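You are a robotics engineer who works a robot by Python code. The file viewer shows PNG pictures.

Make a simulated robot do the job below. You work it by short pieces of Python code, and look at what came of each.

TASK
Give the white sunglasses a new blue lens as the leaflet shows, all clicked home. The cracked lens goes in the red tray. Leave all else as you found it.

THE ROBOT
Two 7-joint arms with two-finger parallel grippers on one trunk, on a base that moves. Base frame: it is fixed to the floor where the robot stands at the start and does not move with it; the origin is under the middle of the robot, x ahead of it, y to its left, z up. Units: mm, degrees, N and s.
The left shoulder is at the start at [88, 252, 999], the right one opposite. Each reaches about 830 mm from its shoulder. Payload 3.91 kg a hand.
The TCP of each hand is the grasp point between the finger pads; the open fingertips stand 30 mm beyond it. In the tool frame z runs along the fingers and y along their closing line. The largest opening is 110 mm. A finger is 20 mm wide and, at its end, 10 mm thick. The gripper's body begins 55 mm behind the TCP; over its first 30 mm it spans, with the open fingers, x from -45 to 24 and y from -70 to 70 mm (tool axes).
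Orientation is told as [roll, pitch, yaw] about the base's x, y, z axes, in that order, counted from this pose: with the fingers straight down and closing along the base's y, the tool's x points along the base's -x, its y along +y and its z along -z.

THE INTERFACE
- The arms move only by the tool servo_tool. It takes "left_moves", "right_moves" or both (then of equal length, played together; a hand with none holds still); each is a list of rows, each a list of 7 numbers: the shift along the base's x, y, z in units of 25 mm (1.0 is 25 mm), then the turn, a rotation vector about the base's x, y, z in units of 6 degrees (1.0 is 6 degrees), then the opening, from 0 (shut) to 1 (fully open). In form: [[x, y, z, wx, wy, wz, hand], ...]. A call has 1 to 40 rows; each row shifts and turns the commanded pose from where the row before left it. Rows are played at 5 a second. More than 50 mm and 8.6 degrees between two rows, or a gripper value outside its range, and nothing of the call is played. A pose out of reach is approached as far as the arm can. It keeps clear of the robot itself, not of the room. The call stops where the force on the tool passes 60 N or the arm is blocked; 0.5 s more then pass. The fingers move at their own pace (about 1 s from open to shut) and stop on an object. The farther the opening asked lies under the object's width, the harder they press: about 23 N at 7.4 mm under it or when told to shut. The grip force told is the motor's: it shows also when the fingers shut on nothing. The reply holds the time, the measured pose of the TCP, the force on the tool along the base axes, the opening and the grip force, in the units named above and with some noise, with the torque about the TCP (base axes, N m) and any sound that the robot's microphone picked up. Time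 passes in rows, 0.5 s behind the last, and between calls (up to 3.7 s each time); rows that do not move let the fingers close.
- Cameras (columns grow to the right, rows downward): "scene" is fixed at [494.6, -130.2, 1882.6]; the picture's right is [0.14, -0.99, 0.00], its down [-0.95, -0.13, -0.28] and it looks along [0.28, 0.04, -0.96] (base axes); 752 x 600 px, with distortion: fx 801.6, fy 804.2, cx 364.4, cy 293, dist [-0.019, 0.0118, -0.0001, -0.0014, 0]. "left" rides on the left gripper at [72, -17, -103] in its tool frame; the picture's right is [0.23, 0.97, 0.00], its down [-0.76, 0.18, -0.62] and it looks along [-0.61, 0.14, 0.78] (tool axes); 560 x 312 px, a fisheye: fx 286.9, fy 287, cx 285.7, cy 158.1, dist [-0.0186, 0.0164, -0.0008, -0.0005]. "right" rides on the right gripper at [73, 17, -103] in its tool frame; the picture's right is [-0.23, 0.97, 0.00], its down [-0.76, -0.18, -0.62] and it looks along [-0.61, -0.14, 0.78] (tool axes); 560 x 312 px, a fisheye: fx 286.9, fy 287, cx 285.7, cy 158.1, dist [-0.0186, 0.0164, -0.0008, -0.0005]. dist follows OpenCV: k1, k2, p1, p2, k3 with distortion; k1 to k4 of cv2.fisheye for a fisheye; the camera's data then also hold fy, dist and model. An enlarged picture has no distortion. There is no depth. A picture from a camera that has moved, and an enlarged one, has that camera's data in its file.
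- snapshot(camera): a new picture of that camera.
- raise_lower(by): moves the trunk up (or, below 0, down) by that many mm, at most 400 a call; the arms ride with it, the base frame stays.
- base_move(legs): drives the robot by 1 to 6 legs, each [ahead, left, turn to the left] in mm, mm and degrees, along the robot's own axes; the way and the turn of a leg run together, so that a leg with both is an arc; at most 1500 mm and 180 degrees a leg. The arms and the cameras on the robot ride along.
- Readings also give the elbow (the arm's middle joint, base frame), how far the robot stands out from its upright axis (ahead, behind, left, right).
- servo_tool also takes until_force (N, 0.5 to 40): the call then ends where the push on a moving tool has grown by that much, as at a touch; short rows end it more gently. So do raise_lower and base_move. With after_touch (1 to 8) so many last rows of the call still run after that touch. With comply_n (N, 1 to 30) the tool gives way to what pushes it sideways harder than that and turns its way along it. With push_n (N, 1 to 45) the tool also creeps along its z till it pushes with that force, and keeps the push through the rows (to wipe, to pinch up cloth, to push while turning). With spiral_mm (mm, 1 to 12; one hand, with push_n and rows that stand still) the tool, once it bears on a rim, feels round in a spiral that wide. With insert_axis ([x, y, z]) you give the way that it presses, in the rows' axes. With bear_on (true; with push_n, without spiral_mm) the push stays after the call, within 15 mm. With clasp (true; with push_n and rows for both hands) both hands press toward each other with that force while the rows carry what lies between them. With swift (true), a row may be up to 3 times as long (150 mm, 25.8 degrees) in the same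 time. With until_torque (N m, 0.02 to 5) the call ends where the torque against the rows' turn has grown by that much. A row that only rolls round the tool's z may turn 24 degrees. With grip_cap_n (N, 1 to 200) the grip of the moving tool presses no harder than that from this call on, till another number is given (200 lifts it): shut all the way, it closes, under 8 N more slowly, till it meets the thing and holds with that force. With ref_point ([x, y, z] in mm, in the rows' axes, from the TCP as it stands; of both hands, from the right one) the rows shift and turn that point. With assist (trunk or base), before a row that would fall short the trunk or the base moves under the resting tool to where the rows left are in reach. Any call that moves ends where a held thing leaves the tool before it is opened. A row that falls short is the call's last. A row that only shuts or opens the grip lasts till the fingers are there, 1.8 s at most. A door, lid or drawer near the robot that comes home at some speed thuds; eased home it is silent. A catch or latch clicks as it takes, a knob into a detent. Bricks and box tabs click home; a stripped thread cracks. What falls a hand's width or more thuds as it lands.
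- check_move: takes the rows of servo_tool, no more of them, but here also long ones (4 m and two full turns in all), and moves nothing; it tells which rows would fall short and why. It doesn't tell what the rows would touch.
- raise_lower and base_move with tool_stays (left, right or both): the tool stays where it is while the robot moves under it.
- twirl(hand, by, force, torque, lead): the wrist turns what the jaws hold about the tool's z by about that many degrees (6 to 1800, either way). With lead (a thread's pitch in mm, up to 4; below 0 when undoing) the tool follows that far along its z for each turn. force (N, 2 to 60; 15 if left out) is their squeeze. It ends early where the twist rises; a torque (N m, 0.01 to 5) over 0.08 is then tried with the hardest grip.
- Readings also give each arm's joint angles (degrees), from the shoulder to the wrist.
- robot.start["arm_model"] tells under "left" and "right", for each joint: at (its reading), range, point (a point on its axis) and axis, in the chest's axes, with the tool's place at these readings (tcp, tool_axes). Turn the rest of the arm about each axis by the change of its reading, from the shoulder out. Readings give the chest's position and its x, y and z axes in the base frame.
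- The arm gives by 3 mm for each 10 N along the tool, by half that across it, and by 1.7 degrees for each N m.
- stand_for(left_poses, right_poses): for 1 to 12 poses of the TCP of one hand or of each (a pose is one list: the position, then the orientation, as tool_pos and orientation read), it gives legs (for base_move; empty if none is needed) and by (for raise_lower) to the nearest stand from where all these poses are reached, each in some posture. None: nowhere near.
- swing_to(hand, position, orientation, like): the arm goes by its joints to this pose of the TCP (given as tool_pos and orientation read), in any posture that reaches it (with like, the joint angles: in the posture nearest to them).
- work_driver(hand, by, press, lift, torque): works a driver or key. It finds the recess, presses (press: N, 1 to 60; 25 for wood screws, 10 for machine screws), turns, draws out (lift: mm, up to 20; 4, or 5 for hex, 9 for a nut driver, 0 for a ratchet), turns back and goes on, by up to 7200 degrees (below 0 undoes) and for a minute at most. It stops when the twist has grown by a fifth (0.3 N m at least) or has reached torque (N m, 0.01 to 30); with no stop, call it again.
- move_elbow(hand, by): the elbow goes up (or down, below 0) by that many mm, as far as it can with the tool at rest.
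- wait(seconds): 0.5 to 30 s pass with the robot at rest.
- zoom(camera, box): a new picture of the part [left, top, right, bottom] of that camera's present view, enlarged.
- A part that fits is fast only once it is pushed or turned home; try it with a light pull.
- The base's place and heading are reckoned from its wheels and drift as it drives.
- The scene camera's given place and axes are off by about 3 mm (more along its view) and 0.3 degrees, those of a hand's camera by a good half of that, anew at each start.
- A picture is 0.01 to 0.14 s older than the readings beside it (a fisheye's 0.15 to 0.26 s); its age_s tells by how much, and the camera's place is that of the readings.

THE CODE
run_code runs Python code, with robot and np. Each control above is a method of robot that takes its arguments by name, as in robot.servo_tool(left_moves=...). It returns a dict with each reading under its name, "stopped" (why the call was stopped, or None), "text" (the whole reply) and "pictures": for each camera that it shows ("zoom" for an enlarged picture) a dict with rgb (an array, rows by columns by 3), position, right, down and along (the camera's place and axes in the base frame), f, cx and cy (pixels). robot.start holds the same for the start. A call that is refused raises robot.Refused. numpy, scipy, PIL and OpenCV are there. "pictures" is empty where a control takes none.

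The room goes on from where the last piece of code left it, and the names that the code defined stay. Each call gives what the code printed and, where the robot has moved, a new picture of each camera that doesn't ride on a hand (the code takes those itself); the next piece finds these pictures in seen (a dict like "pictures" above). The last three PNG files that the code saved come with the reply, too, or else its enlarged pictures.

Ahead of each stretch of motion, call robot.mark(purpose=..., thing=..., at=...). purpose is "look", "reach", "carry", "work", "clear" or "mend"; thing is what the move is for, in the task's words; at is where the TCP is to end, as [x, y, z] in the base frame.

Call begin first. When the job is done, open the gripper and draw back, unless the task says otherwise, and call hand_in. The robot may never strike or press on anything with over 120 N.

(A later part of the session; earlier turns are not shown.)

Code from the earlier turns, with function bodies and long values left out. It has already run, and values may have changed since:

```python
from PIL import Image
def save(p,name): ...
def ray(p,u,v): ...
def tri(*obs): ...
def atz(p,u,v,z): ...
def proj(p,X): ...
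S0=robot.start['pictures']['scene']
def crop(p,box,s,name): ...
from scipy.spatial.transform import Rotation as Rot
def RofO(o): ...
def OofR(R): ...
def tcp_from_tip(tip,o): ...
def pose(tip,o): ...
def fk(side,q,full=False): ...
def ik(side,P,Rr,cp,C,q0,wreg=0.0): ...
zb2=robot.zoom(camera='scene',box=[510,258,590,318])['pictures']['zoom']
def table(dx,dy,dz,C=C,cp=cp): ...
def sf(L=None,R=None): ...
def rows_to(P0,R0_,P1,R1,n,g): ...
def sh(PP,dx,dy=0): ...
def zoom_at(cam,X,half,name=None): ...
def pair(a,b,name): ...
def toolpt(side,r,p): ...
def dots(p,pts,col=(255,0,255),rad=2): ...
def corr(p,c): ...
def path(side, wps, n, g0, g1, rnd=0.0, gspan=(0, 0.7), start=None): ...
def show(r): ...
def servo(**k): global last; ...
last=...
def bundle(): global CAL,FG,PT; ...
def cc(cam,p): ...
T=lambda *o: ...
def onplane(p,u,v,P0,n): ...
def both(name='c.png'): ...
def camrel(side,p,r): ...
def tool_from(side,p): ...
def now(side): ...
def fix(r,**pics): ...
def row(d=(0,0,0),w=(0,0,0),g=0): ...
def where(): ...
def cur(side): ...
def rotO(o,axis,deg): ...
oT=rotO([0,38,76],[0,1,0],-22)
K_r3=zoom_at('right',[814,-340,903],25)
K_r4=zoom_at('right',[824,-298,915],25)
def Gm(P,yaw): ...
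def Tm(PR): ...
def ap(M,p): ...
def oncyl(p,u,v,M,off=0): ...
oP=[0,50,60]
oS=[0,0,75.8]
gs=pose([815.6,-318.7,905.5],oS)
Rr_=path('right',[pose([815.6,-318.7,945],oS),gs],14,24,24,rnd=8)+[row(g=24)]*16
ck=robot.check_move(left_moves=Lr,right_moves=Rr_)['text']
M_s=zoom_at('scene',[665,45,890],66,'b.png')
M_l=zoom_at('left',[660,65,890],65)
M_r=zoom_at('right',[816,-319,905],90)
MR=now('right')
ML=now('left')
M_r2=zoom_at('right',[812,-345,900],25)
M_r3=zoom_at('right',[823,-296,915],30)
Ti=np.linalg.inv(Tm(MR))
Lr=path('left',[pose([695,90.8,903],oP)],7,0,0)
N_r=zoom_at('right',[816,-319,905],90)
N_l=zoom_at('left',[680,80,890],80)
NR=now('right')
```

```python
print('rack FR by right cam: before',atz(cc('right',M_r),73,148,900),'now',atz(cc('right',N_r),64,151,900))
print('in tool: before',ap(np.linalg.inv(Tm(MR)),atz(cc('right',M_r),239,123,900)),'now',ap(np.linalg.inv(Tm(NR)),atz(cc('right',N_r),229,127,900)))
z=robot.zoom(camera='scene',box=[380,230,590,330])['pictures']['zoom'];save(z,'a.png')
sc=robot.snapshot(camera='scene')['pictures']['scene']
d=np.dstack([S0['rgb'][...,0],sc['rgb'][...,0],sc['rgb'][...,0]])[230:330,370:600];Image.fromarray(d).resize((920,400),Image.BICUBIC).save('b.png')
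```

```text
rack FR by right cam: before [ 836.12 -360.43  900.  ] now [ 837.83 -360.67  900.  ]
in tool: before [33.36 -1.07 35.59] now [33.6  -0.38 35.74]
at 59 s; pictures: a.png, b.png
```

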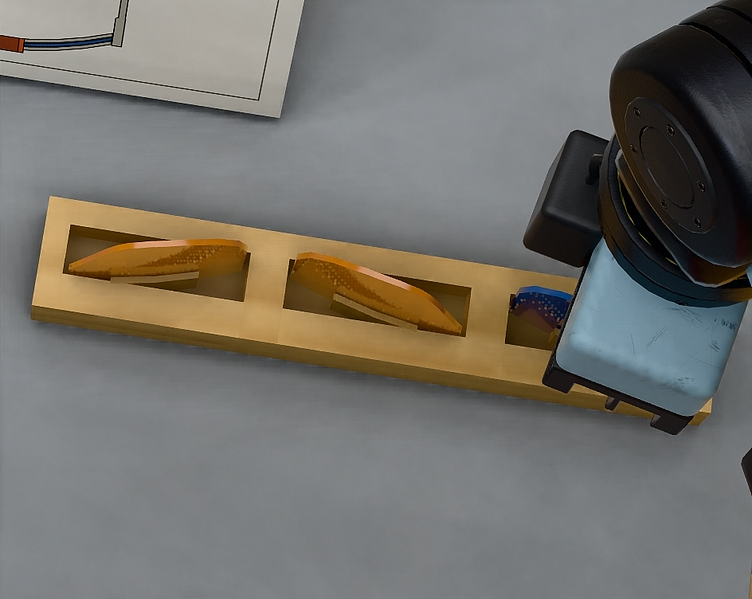

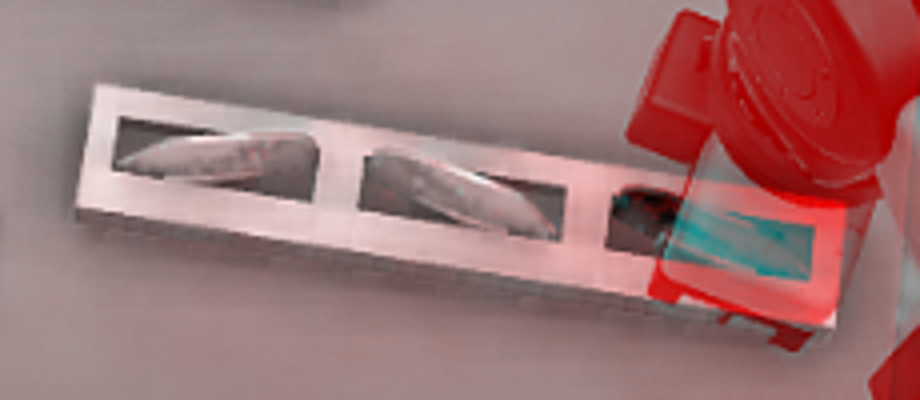

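```python
def cur(side):
    P,R=now(side);return (P+np.array(last[side+'_tool_pos']))/2,Rot.from_matrix([R,RofO(last[side+'_orientation'])]).mean().as_matrix()
hv=pose([644.7,63.3,921],oS)
robot.mark(purpose='carry',thing='new blue lens',at=hv[:3])
servo(right_moves=[row((0,0,2)),row((0,0,3.5))]+[row((0,0,5))]*3,until_force=8)
if not last['stopped']:
    O_r=zoom_at('right',[816,-319,915],90,'b.png')
    P,R=cur('right')
    rows=path('right',[pose([P[0],P[1],972],oS),pose([644.7,63.3,968],oS),hv],26,0,0,rnd=25)
    ck=robot.check_move(right_moves=rows)['text'];print(ck)
    if ck.startswith('every'): servo(right_moves=rows)
both();where()
P_l=zoom_at('left',[648,65,900],75);P_r=zoom_at('right',[642,45,898],70);pair(P_l,P_r,'a.png')
```

```text
t 60.2 stopped None
left tcp [706.2, 110.1, 922.9] tip [694.6  90.2 903.7] [0.1, 50.2, 59.9] F [0.3, -0.1, 0.1] T [0.01, -0.01, 0.0] w 0.0 g 17.8
right tcp [815.4, -319.2, 956.4] tip [ 815.2 -319.2  926.4] [0.3, 0.0, 75.6] F [0.1, -0.2, 0.3] T [-0.01, -0.03, 0.0] w 1.6 g 22.7
  > right joints allow a turn about the tool's z of: [210.0, -130.0]
every row is in reach
t 65.7 stopped None
left tcp [706.2, 110.0, 922.9] tip [694.6  90.1 903.7] [0.1, 50.2, 59.9] F [0.0, 0.1, -0.2] T [-0.02, 0.01, 0.01] w 0.0 g 18.2
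right tcp [646.0, 64.5, 949.6] tip [645.9  64.5 919.6] [0.1, 0.0, 76.1] F [-0.1, 0.4, -0.6] T [-0.01, 0.02, 0.0] w 1.6 g 23.0
  > right joints allow a turn about the tool's z of: [170.0, -190.0]
left true tcp [706.25 111.56 923.6 ] tip [694.65  91.63 904.41] [ 0.12 50.25 59.96]
right true tcp [645.47  64.21 950.77] tip [645.43  64.14 920.77] [ 0.05  0.17 76.08]
at 66 s; pictures: scene, b.png, c.png, a.png
```

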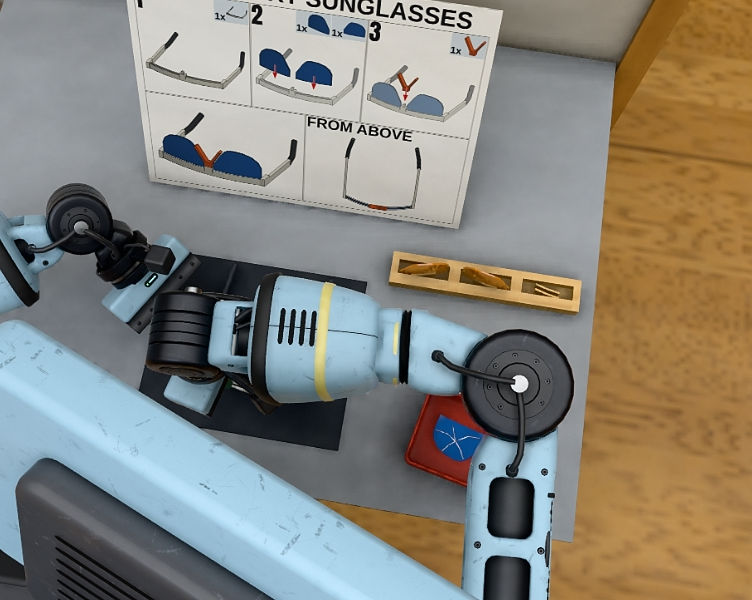

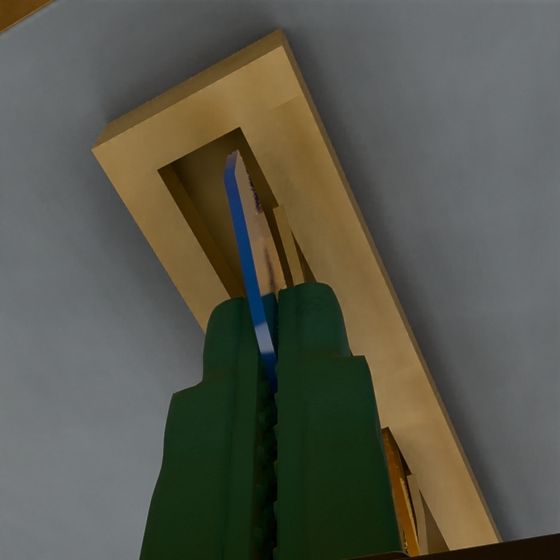

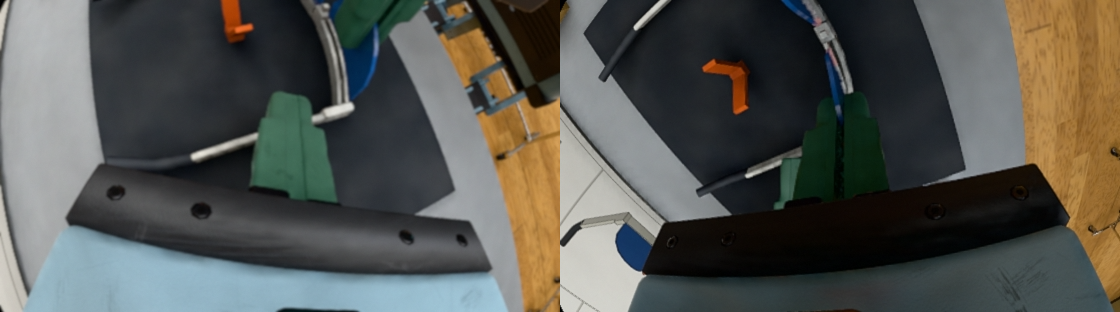

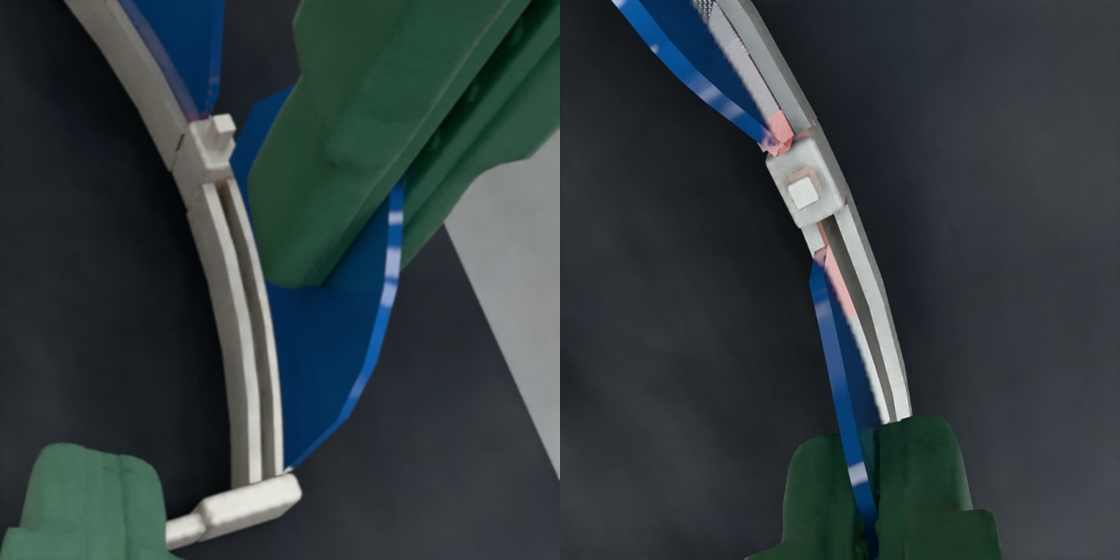

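```python
P_l2=zoom_at('left',[655,93,900],26);P_l3=zoom_at('left',[640,32,902],24);P_r2=zoom_at('right',[640,32,900],24)
robot.mark(purpose='reach',thing='frame of the sunglasses',at=[706.2,111,915])
servo(left_moves=[row((0,0,-2))]*2+[row((0,0,-1.2))]*7,until_force=2.5)
where();Q_l=zoom_at('left',[670,75,895],90);Q_r=zoom_at('right',[697,97,892],30);pair(Q_l,Q_r,'a.png')
```

```text
t 67.1 stopped stopped in row 5 (left hand): the force on the tool changed by as much as was asked; the commanded pose now lies on the row's line, as far along as the tool got
left tcp [705.0, 110.6, 918.8] tip [693.4  90.7 899.6] [0.1, 50.2, 59.9] F [-1.2, 0.4, 0.7] T [-0.03, -0.04, 0.0] w 0.0 g 18.2
right tcp [646.0, 64.5, 949.9] tip [645.9  64.5 919.9] [0.1, 0.0, 76.1] F [-0.2, 0.0, 0.4] T [-0.01, -0.02, 0.01] w 1.6 g 22.1
  > left joints allow a turn about the tool's z of: [100.0, -290.0]
  > stopped in row 5 (left hand): the force on the tool changed by as much as was asked; the commanded pose now lies on the row's line, as far along as the tool got
left true tcp [705.8  111.65 918.35] tip [694.26  91.68 899.16] [-0.06 50.23 59.9 ]
right true tcp [645.54  64.35 951.12] tip [645.52  64.29 921.12] [ 0.02  0.14 76.09]
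at 67 s; pictures: scene, a.png
```

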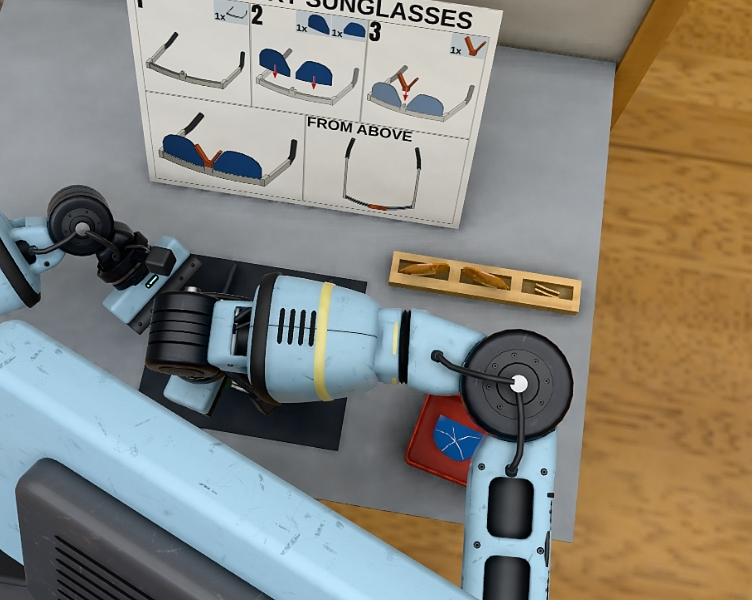

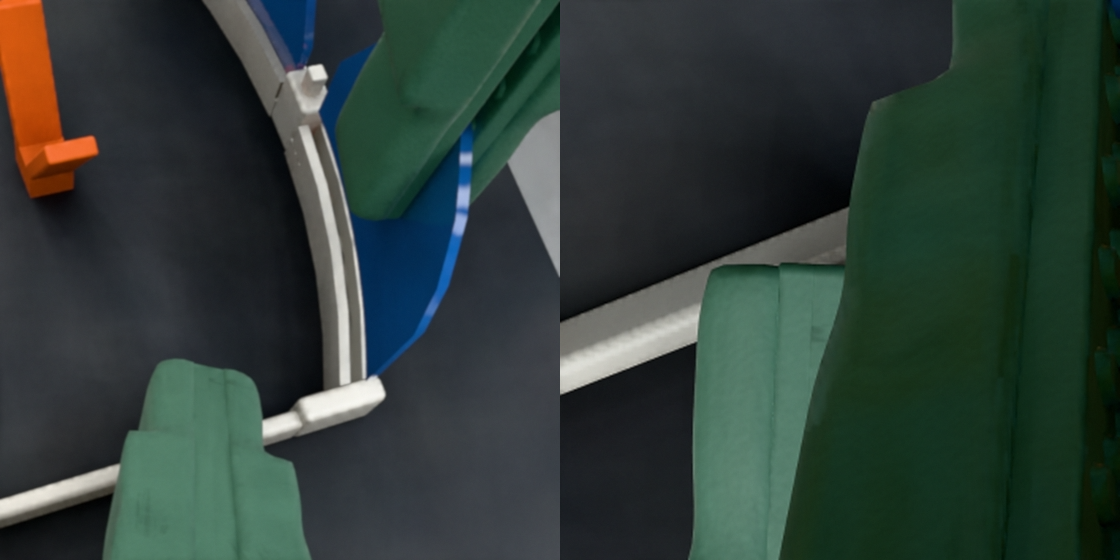

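```python
robot.mark(purpose='work',thing='frame of the sunglasses',at=[705.5,111,917.5])
servo(left_moves=[row((0,0,-0.9))]*2+[row()]*2)
try: servo(left_moves=[row()]*2,push_n=6,insert_axis=[0,0,-1],bear_on=True)
except robot.Refused as e: print('refused',e)
where()
Q_l2=zoom_at('left',[655,92,900],26);Q_l3=zoom_at('left',[640,32,902],24);Q_r2=zoom_at('right',[640,32,900],24);Q_r3=zoom_at('right',[641,45,900],24)
pair(Q_l2,Q_l3,'a.png');pair(Q_r2,Q_r3,'b.png');QR=now('right');QL=now('left')
Q_l=zoom_at('left',[648,62,900],66);Q_r=robot.zoom(camera='right',box=[90,0,330,100])['pictures']['zoom'];pair(Q_l,Q_r,'c.png')
```

```text
t 68.0 stopped None
left tcp [705.1, 110.6, 918.7] tip [693.5  90.6 899.5] [-0.1, 50.3, 59.7] F [-0.2, -0.1, 4.2] T [-0.09, 0.05, -0.02] w 0.0 g 17.0
right tcp [645.9, 64.5, 949.9] tip [645.9  64.5 919.9] [0.0, 0.0, 76.1] F [0.0, -0.5, 0.0] T [-0.02, -0.01, 0.0] w 1.6 g 23.1
  > left_mean force: [0.11, 0.09, 4.56]
  > right_mean force: [0.15, -0.24, -0.33]
  > left joints allow a turn about the tool's z of: [100.0, -290.0]
t 68.6 stopped None
left tcp [705.3, 110.5, 918.6] tip [693.8  90.5 899.5] [-0.3, 50.4, 59.7] F [-0.5, -0.8, 6.3] T [-0.09, 0.0, 0.02] w 0.0 g 18.2
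right tcp [645.7, 64.5, 950.0] tip [645.7  64.5 920. ] [0.0, 0.0, 76.1] F [0.3, -0.1, 0.0] T [-0.02, 0.0, -0.01] w 1.6 g 22.7
  > left_mean force: [0.42, 0.52, 5.37]
  > right_mean force: [0.28, -0.06, 0.14]
  > left joints allow a turn about the tool's z of: [100.0, -290.0]
left true tcp [705.72 110.99 917.88] tip [694.16  90.93 898.8 ] [-0.25 50.52 59.72]
right true tcp [645.18  64.27 951.24] tip [645.17  64.2  921.24] [-0.    0.12 76.09]
at 69 s; pictures: scene, a.png, b.png, c.png
```

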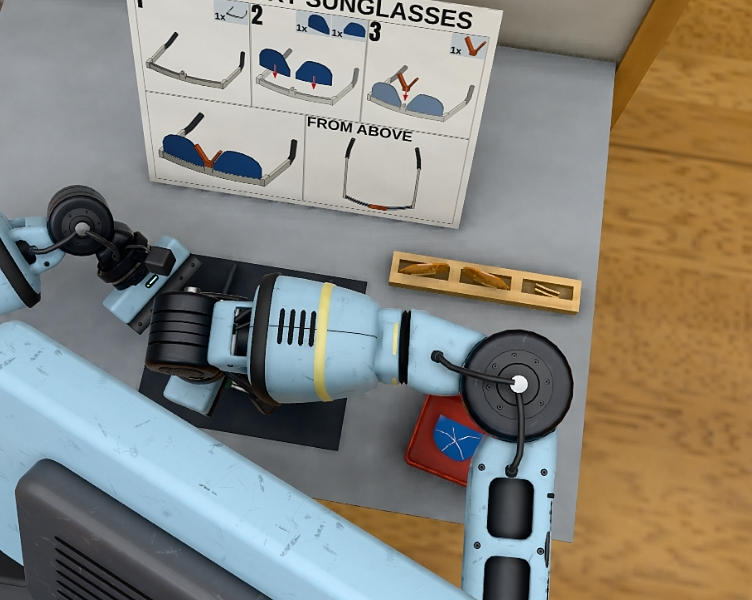

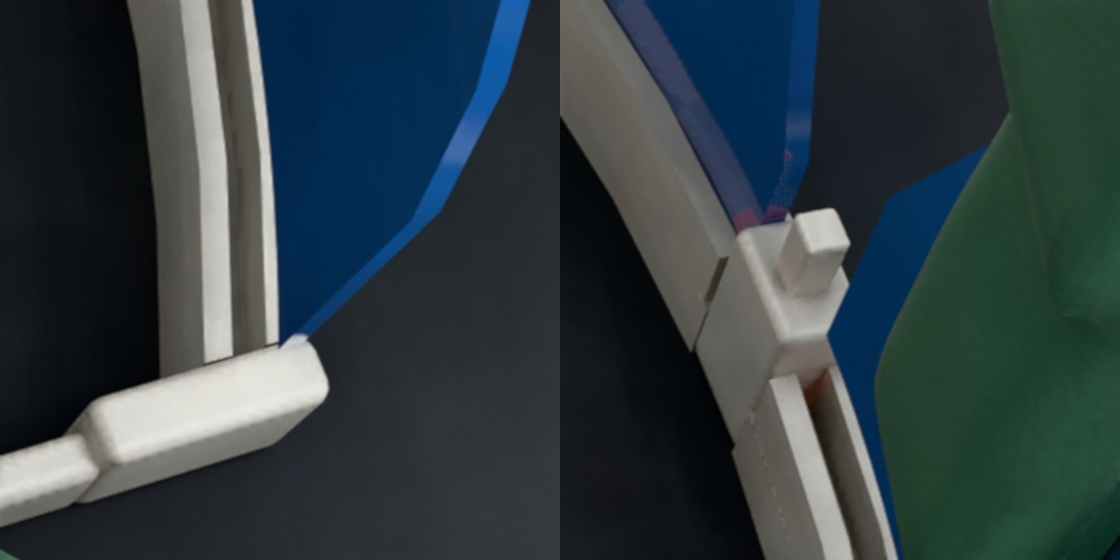

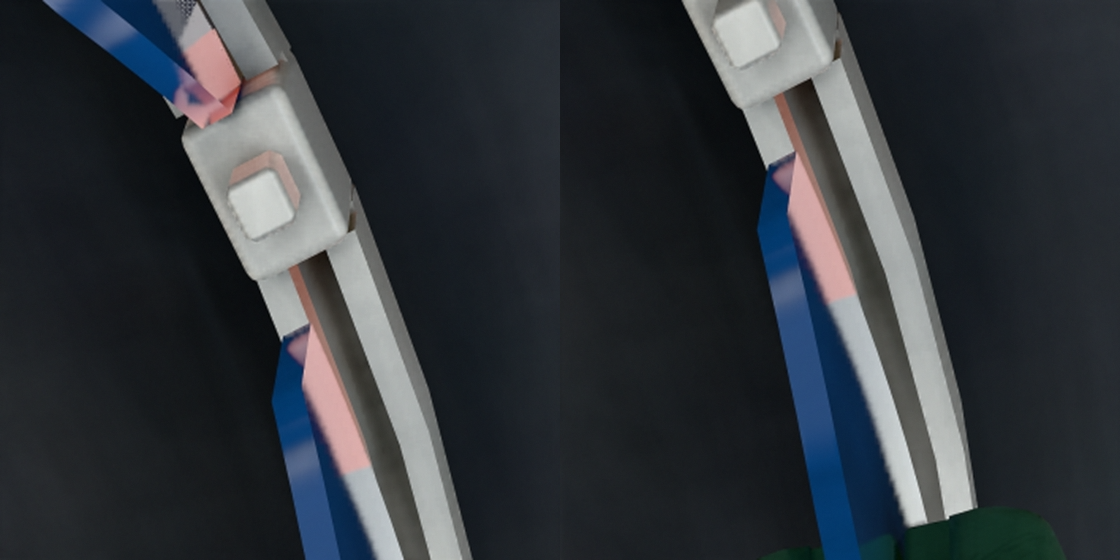

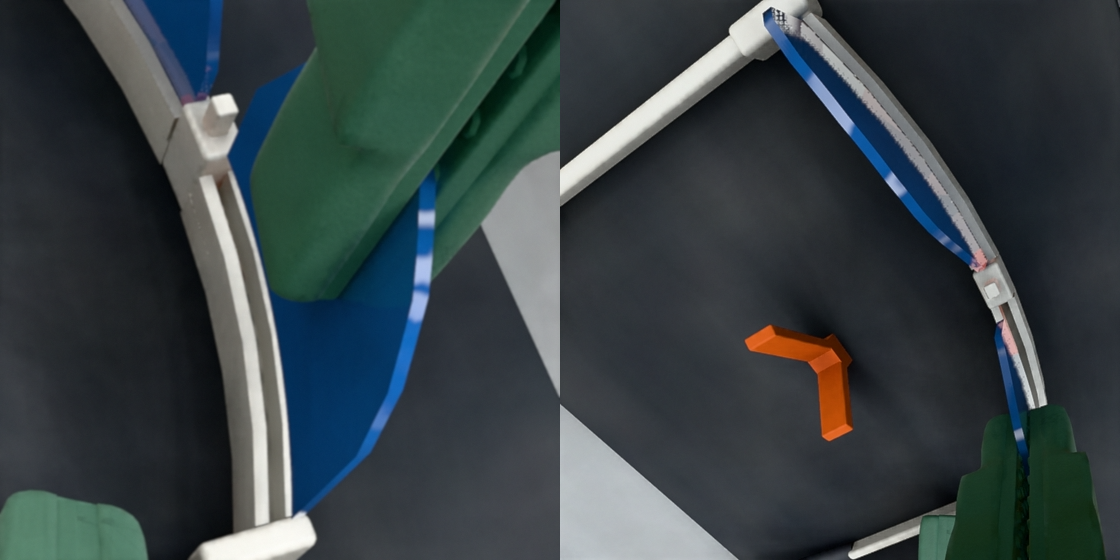

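```python
post=T(('left',Q_l3,261,231),('right',Q_r2,261,203));print('post',post)
print('block top back L',T(('left',Q_l3,220,339),('right',Q_r2,253,284)),'back R',T(('left',Q_l3,176,231),('right',Q_r2,180,136)))
lb=T(('left',Q_l3,267,334),('right',Q_r2,284,338));lt=T(('left',Q_l3,328,199),('right',Q_r2,272,401));print('lens nose bottom back',lb,'top',lt)
print('good lens nose corner back',T(('left',Q_l3,226,152),('right',Q_r2,181,113)))
zb_=post[0][2]-8.6
for z in (zb_,zb_-1):
  print('z',z)
  for nm,c,p,uv in [('back wall outer nose','left',Q_l3,(209,380)),('back wall inner nose','left',Q_l3,(237,375)),('back wall outer nose R','right',Q_r2,(257,281)),('back wall inner nose R','right',Q_r2,(287,267)),('front wall inner nose R','right',Q_r2,(326,250)),('front wall inner nose','left',Q_l3,(268,368)),('back wall inner hinge','left',Q_l2,(233,355)),('front wall inner hinge','left',Q_l2,(265,347))]: print('  ',nm,atz(cc(c,p),*uv,z))
print('lens outer bottom back',atz(cc('left',Q_l2),279,349,lb[0][2]),'nose',atz(cc('left',Q_l3),267,334,lb[0][2]))
print('lens outer top back',atz(cc('left',Q_l2),413,220,lb[0][2]+22),atz(cc('left',Q_l2),413,220,lb[0][2]+24))
print('lens nose bottom front R',atz(cc('right',Q_r2),311,324,lb[0][2]),'back',atz(cc('right',Q_r2),284,338,lb[0][2]))
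print('lens bottom front mid R',atz(cc('right',Q_r3),366,523,lb[0][2]),'groove front inner',atz(cc('right',Q_r3),385,518,zb_),'back inner',atz(cc('right',Q_r3),346,525,zb_))
crop(Q_l3,(200,260,340,400),4,'a.png');crop(Q_l2,(210,280,350,420),4,'b.png');crop(Q_r2,(230,230,410,410),3,'c.png')
```

```text
post (array([638.6,  25.8, 900.7]), [0.1, 0.1])
block top back L (array([642.8,  31.1, 896. ]), [0.0, 0.0]) back R (array([642.4,  20.3, 895.6]), [0.2, 0.2])
lens nose bottom back (array([641.7,  34.5, 900.3]), [0.1, 0.1]) top (array([641.8,  34.5, 914. ]), [0.1, 0.1])
good lens nose corner back (array([639.8,  18.7, 901.9]), [0.8, 0.8])
z 892.1
   back wall outer nose [642.84  31.81 892.1 ]
   back wall inner nose [640.21  31.95 892.1 ]
   back wall outer nose R [643.21  31.83 892.1 ]
   back wall inner nose R [640.71  31.98 892.1 ]
   front wall inner nose R [637.53  32.25 892.1 ]
   front wall inner nose [637.22  31.98 892.1 ]
   back wall inner hinge [656.66  93.92 892.1 ]
   front wall inner hinge [653.8   94.12 892.1 ]
z 891.1
   back wall outer nose [642.2   31.13 891.1 ]
   back wall inner nose [639.55  31.28 891.1 ]
   back wall outer nose R [643.4   32.04 891.1 ]
   back wall inner nose R [640.89  32.19 891.1 ]
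   front wall inner nose R [637.69  32.46 891.1 ]
   front wall inner nose [636.53  31.3  891.1 ]
   back wall inner hinge [656.11  93.66 891.1 ]
   front wall inner hinge [653.23  93.86 891.1 ]
lens outer bottom back [657.47  96.71 900.3 ] nose [641.62  34.61 900.3 ]
lens outer top back [657.54  96.89 922.3 ] [658.91  97.49 924.3 ]
lens nose bottom front R [639.59  34.46 900.3 ] back [641.82  34.43 900.3 ]
lens bottom front mid R [644.29  64.55 900.3 ] groove front inner [644.4   68.39 892.1 ] back inner [647.65  67.46 892.1 ]
at 69 s; pictures: a.png, b.png, c.png
```

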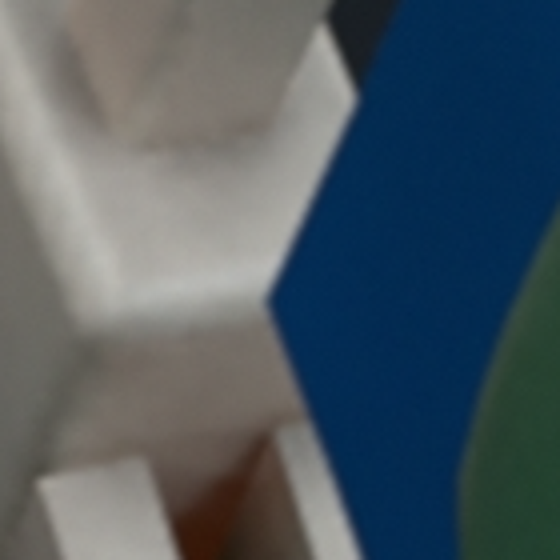

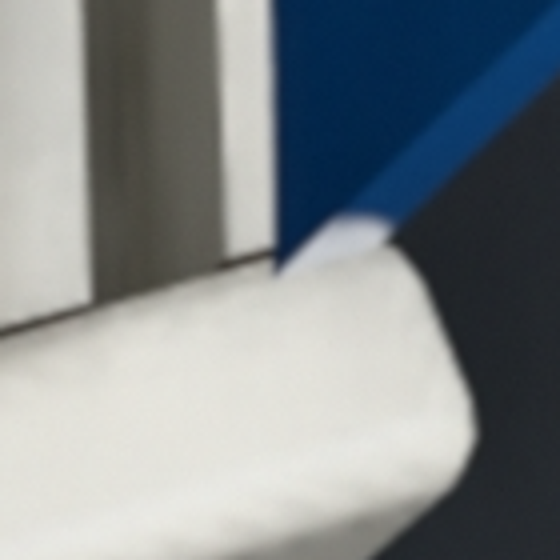

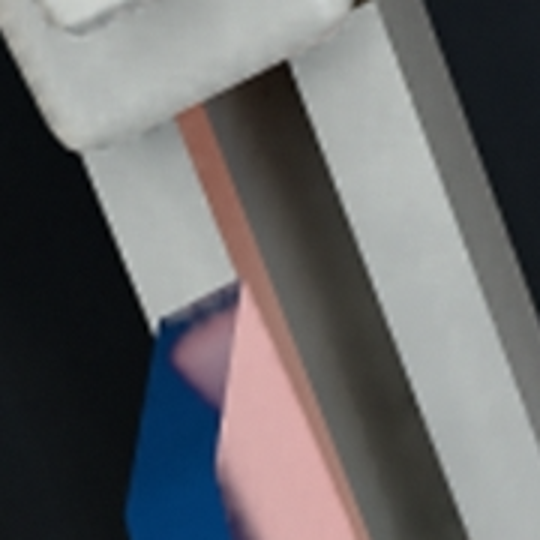

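```python
robot.mark(purpose='carry',thing='new blue lens',at=[643.9,61.6,947.8])
servo(right_moves=[row((-0.65,-1.35,-1.7),(0,0,-0.22))]*2+[row()])
where()
def shots():
    a=zoom_at('left',[655,92,897],24);b=zoom_at('left',[640,32,900],24);c=zoom_at('right',[640,32,898],24)
    pair(a,b,'a.png');d=zoom_at('right',[641,47,895],24);pair(c,d,'b.png');return a,b,c,d
R_a,R_b,R_c,R_d=shots()
```

```text
t 69.4 stopped None
left tcp [705.4, 110.5, 918.5] tip [693.9  90.5 899.4] [-0.3, 50.4, 59.7] F [-0.9, -0.2, 6.2] T [-0.1, 0.09, -0.03] w 0.0 g 17.8
right tcp [643.8, 61.8, 947.7] tip [643.7  61.8 917.7] [0.1, 0.1, 75.7] F [-0.6, 0.1, -0.6] T [-0.01, 0.01, 0.03] w 1.6 g 22.6
  > right joints allow a turn about the tool's z of: [170.0, -190.0]
left true tcp [705.78 110.92 917.8 ] tip [694.21  90.85 898.74] [-0.26 50.55 59.73]
right true tcp [643.55  60.19 946.56] tip [643.56  60.12 916.56] [-0.05  0.13 75.67]
at 69 s; pictures: scene, a.png, b.png
```

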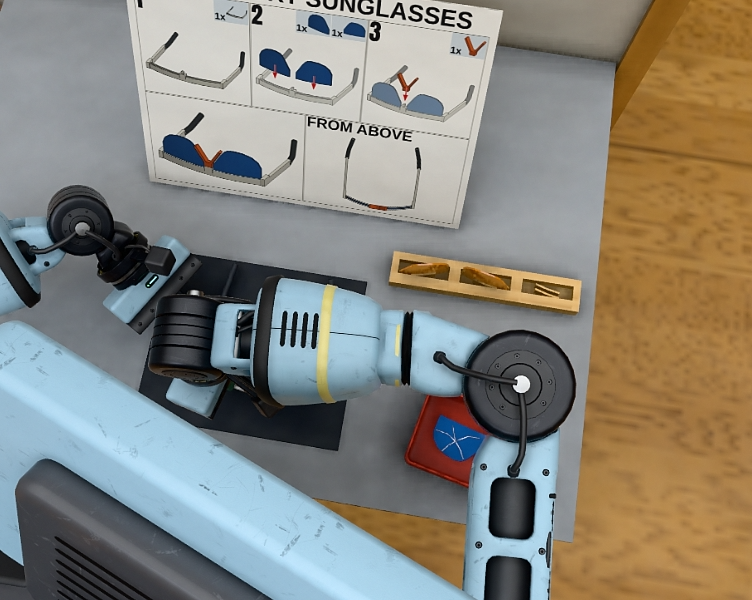

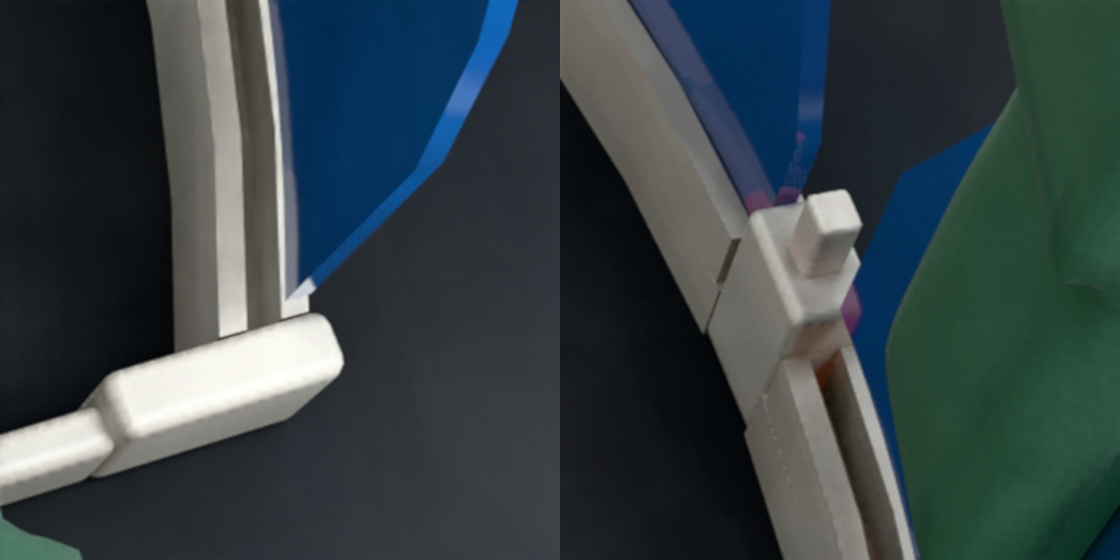

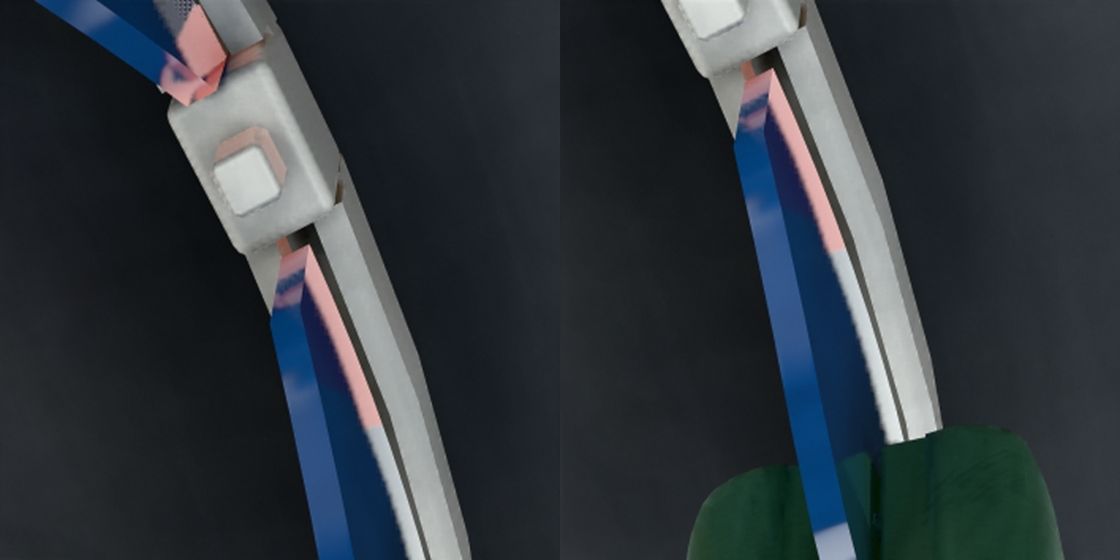

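```python
def reg(cam,p,uv,X):
    # shift that puts the ray of a known point through it
    q=cc(cam,p);o,d=ray(q,*uv);e=np.array(X)-o;return e-d*(e@d)
def sp(cam,p,s): q=cc(cam,p);q['position']=q['position']+s;return q
POST=np.array([638.6,25.8,900.7])
sl=reg('left',R_b,(273,213),POST);sr=reg('right',R_c,(247,180),POST);print(sl,sr)
La,Lb,Rc,Rd=sp('left',R_a,sl),sp('left',R_b,sl),sp('right',R_c,sr),sp('right',R_d,sr)
lb=tri((Lb,280,311),(Rc,281,259));print('nose bottom back',lb,'top',tri((Lb,342,173),(Rc,270,319)))
print('block top back L',tri((Lb,232,322),(Rc,240,258)))
print('outer bottom back',atz(La,286,301,lb[0][2]),'target (656.47,93.95); nose target (640.15,31.85)')
print('hinge end walls',atz(La,247,330,892.55),atz(La,282,320,892.55))
print('mid: lens front',atz(Rd,343,441,lb[0][2]),'front wall inner',atz(Rd,347,440,892.55),atz(Rd,340,400,892.55))
```

```text
[ 0.26 -0.22 -0.02] [0.04 2.27 0.45]
nose bottom back (array([639.7,  32.2, 897.7]), [0.1, 0.1]) top (array([639.5,  32. , 911.5]), [0.1, 0.1])
block top back L (array([642.8,  31.1, 895.9]), [0.1, 0.1])
outer bottom back [655.83  94.   897.7 ] target (656.47,93.95); nose target (640.15,31.85)
hinge end walls [657.    93.88 892.55] [653.83  94.   892.55]
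mid: lens front [642.33  62.07 897.7 ] front wall inner [643.12  64.34 892.55] [642.02  60.94 892.55]
at 69 s; pictures: none, as the robot has not moved
```

```python
robot.mark(purpose='work',thing='new blue lens',at=[644.2,61.3,937.5])
servo(right_moves=[row((0.5,-0.28,-0.6))]+[row((0,0,-1.1))]*11,until_force=4)
where();S_a,S_b,S_c,S_d=shots()
```

```text
t 72.5 stopped stopped in row 12 (right hand): the force on the tool changed by as much as was asked; the commanded pose now lies on the row's line, as far along as the tool got
left tcp [705.5, 110.5, 918.5] tip [694.   90.5 899.4] [-0.3, 50.4, 59.7] F [-0.4, 0.0, 6.1] T [-0.08, 0.05, 0.0] w 0.0 g 18.4
right tcp [643.4, 61.3, 939.7] tip [643.3  61.3 909.7] [0.1, 0.0, 75.7] F [1.1, 0.5, -0.9] T [0.01, -0.04, 0.01] w 1.6 g 22.9
  > right joints allow a turn about the tool's z of: [170.0, -190.0]
  > heard: snap
  > stopped in row 12 (right hand): the force on the tool changed by as much as was asked; the commanded pose now lies on the row's line, as far along as the tool got
left true tcp [705.88 111.01 917.81] tip [694.31  90.93 898.75] [-0.26 50.56 59.72]
right true tcp [644.27  61.36 936.91] tip [644.28  61.36 906.91] [-0.02  0.   75.57]
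at 73 s; pictures: scene, a.png, b.png
```

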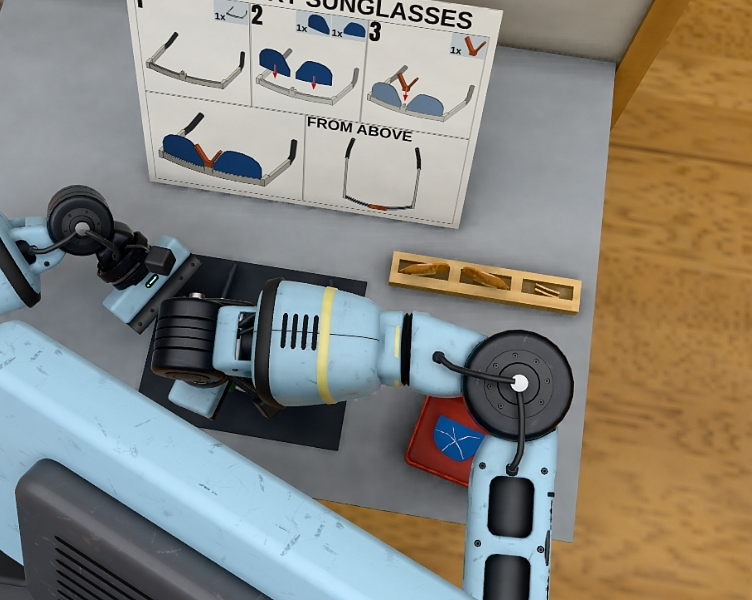

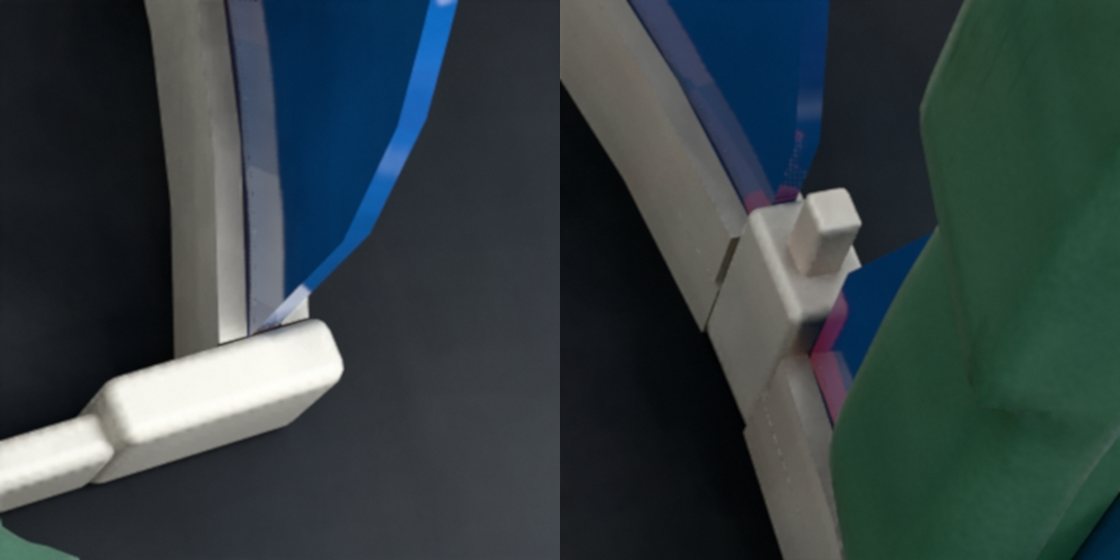

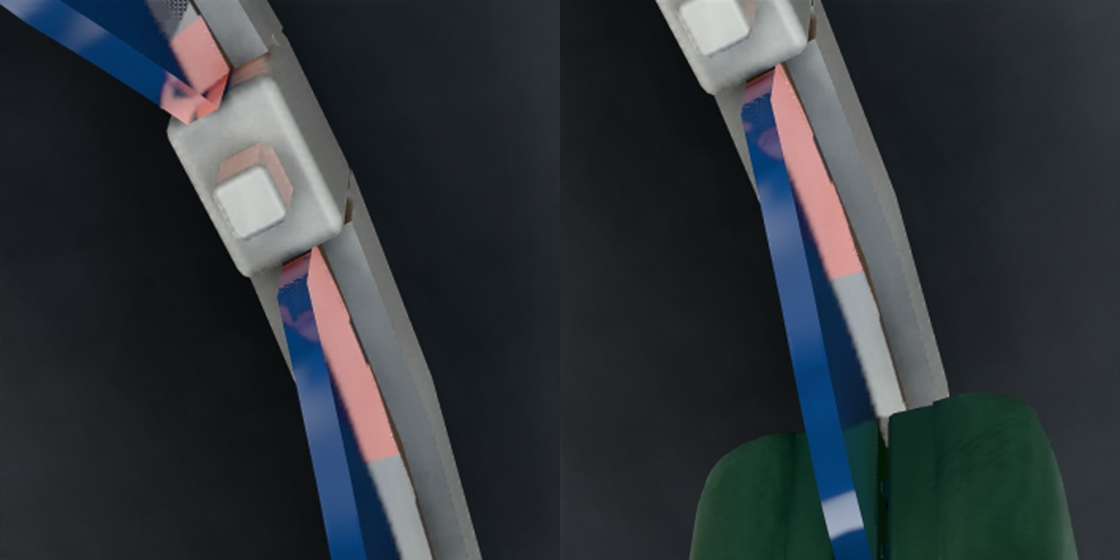

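```python
sl=reg('left',S_b,(273,211),POST);sr=reg('right',S_c,(249,202),POST)
print('new nose corner',tri((sp('left',S_b,sl),286,273),(sp('right',S_c,sr),277,297)),'good',tri((sp('left',S_b,sl),239,133),(sp('right',S_c,sr),160,106)))
robot.mark(purpose='work',thing='new blue lens',at=[644.2,61.3,937.5])
servo(right_moves=[row((0,0,-1.0))]*3+[row()]*2)
T_a=zoom_at('left',[655,92,897],24);T_b=zoom_at('left',[640,32,900],24)
fz=last['right_mean force'][2]
up=fz*0.3+0.75
servo(right_moves=[row((0,0,up/3))]*3+[row()]*3)
U_a=zoom_at('left',[655,92,897],24);U_b=zoom_at('left',[640,32,900],24)
pair(T_a,U_a,'a.png');pair(T_b,U_b,'b.png');where()
```

```text
new nose corner (array([640.1,  31.8, 901.1]), [0.1, 0.1]) good (array([639.8,  18.6, 901.7]), [0.8, 0.8])
t 73.6 stopped None
left tcp [705.0, 110.6, 918.6] tip [693.5  90.5 899.5] [-0.4, 50.4, 59.7] F [0.3, 0.2, 6.1] T [-0.1, 0.03, 0.02] w 0.0 g 18.2
right tcp [643.5, 61.2, 939.6] tip [643.4  61.2 909.6] [0.1, 0.0, 75.7] F [-1.2, 1.0, 8.5] T [0.0, 0.03, 0.03] w 1.6 g 22.7
  > left_mean force: [-0.19, -0.17, 6.4]
  > right_mean force: [-1.67, 0.82, 8.97]
  > right joints allow a turn about the tool's z of: [170.0, -190.0]
t 74.9 stopped None
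left tcp [705.3, 110.5, 918.6] tip [693.8  90.5 899.5] [-0.3, 50.4, 59.7] F [-0.6, 0.2, 5.8] T [-0.09, 0.06, -0.01] w 0.0 g 18.0
right tcp [643.6, 61.3, 939.7] tip [643.5  61.3 909.7] [0.2, 0.1, 75.7] F [-1.3, -0.2, -0.6] T [0.0, 0.02, 0.02] w 1.6 g 22.8
  > left_mean force: [-0.19, 0.31, 5.8]
  > right_mean force: [-1.5, 0.3, -0.17]
  > right joints allow a turn about the tool's z of: [170.0, -190.0]
left true tcp [705.62 110.95 917.89] tip [694.07  90.88 898.82] [-0.27 50.53 59.72]
right true tcp [644.52  60.71 938.36] tip [644.5   60.61 908.36] [-0.03  0.2  75.72]
at 75 s; pictures: scene, a.png, b.png
```

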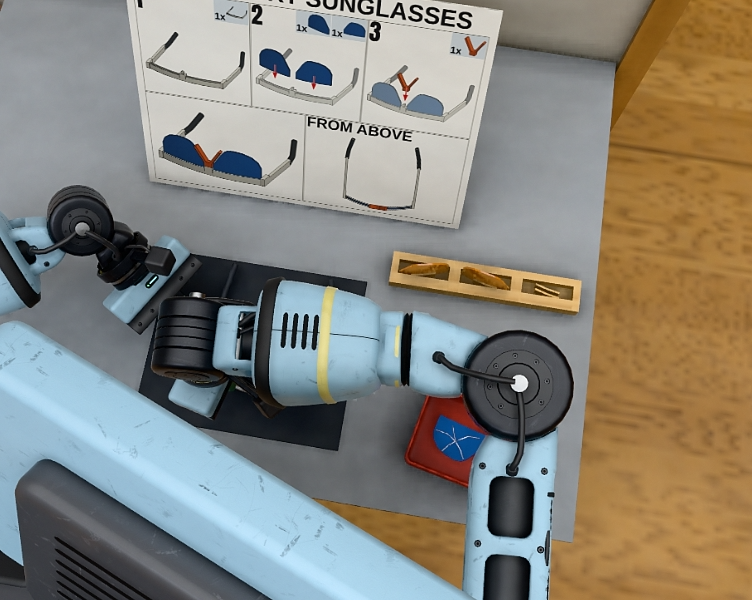

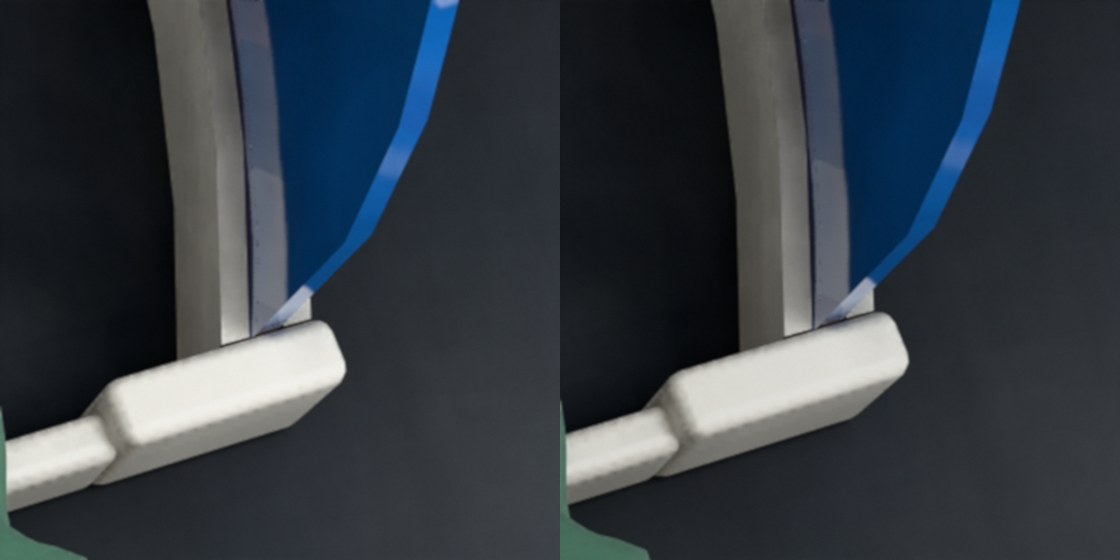

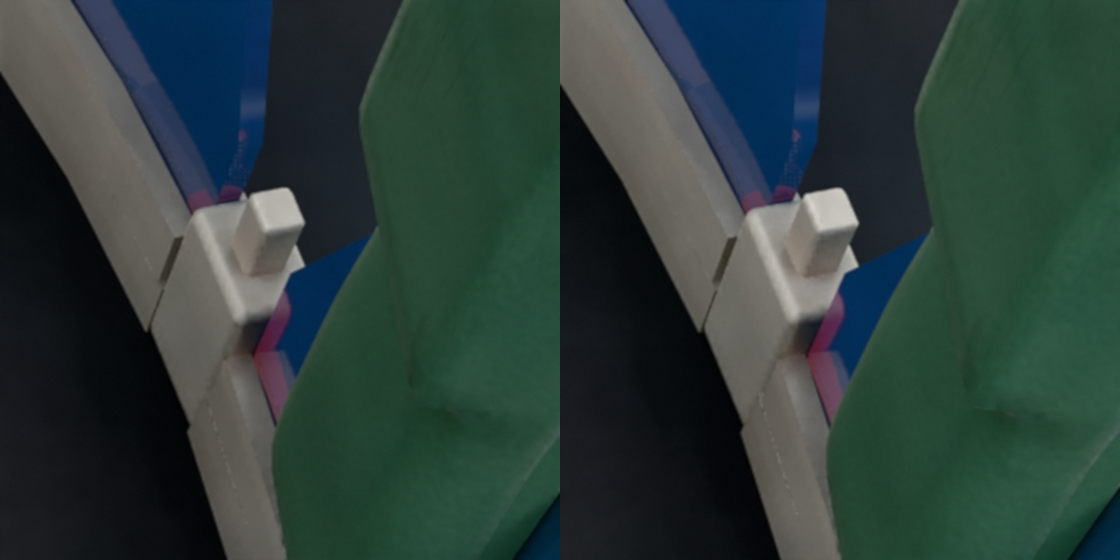

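```python
servo(right_moves=[row((0,0,0.75))]*2+[row()]*3)
V_a=zoom_at('left',[655,92,897],24);V_b=zoom_at('left',[640,32,900],24)
pair(U_a,V_a,'a.png');pair(U_b,V_b,'b.png');where()
V_n=zoom_at('right',[701.6,21.6,895],36);V_m=zoom_at('left',[701.6,21.6,895],36);pair(V_m,V_n,'c.png');VR=now('right')
```

```text
t 76.0 stopped None
left tcp [706.8, 109.7, 919.3] tip [695.3  89.7 900.2] [-0.3, 50.4, 59.7] F [-0.2, -0.2, 6.3] T [-0.12, 0.1, 0.01] w 0.0 g 18.1
right tcp [643.9, 61.1, 940.0] tip [643.9  60.9 910. ] [0.0, 0.3, 75.7] F [0.4, 0.8, -3.9] T [-0.1, 0.04, 0.05] w 1.6 g 22.8
  > left_mean force: [0.15, 0.01, 6.12]
  > right_mean force: [-1.95, -0.13, -3.22]
  > right joints allow a turn about the tool's z of: [170.0, -190.0]
left true tcp [705.97 111.   917.91] tip [694.41  90.93 898.85] [-0.26 50.56 59.72]
right true tcp [645.43  60.99 938.85] tip [645.43  60.87 908.85] [-0.06  0.21 75.75]
at 76 s; pictures: scene, a.png, b.png, c.png
```

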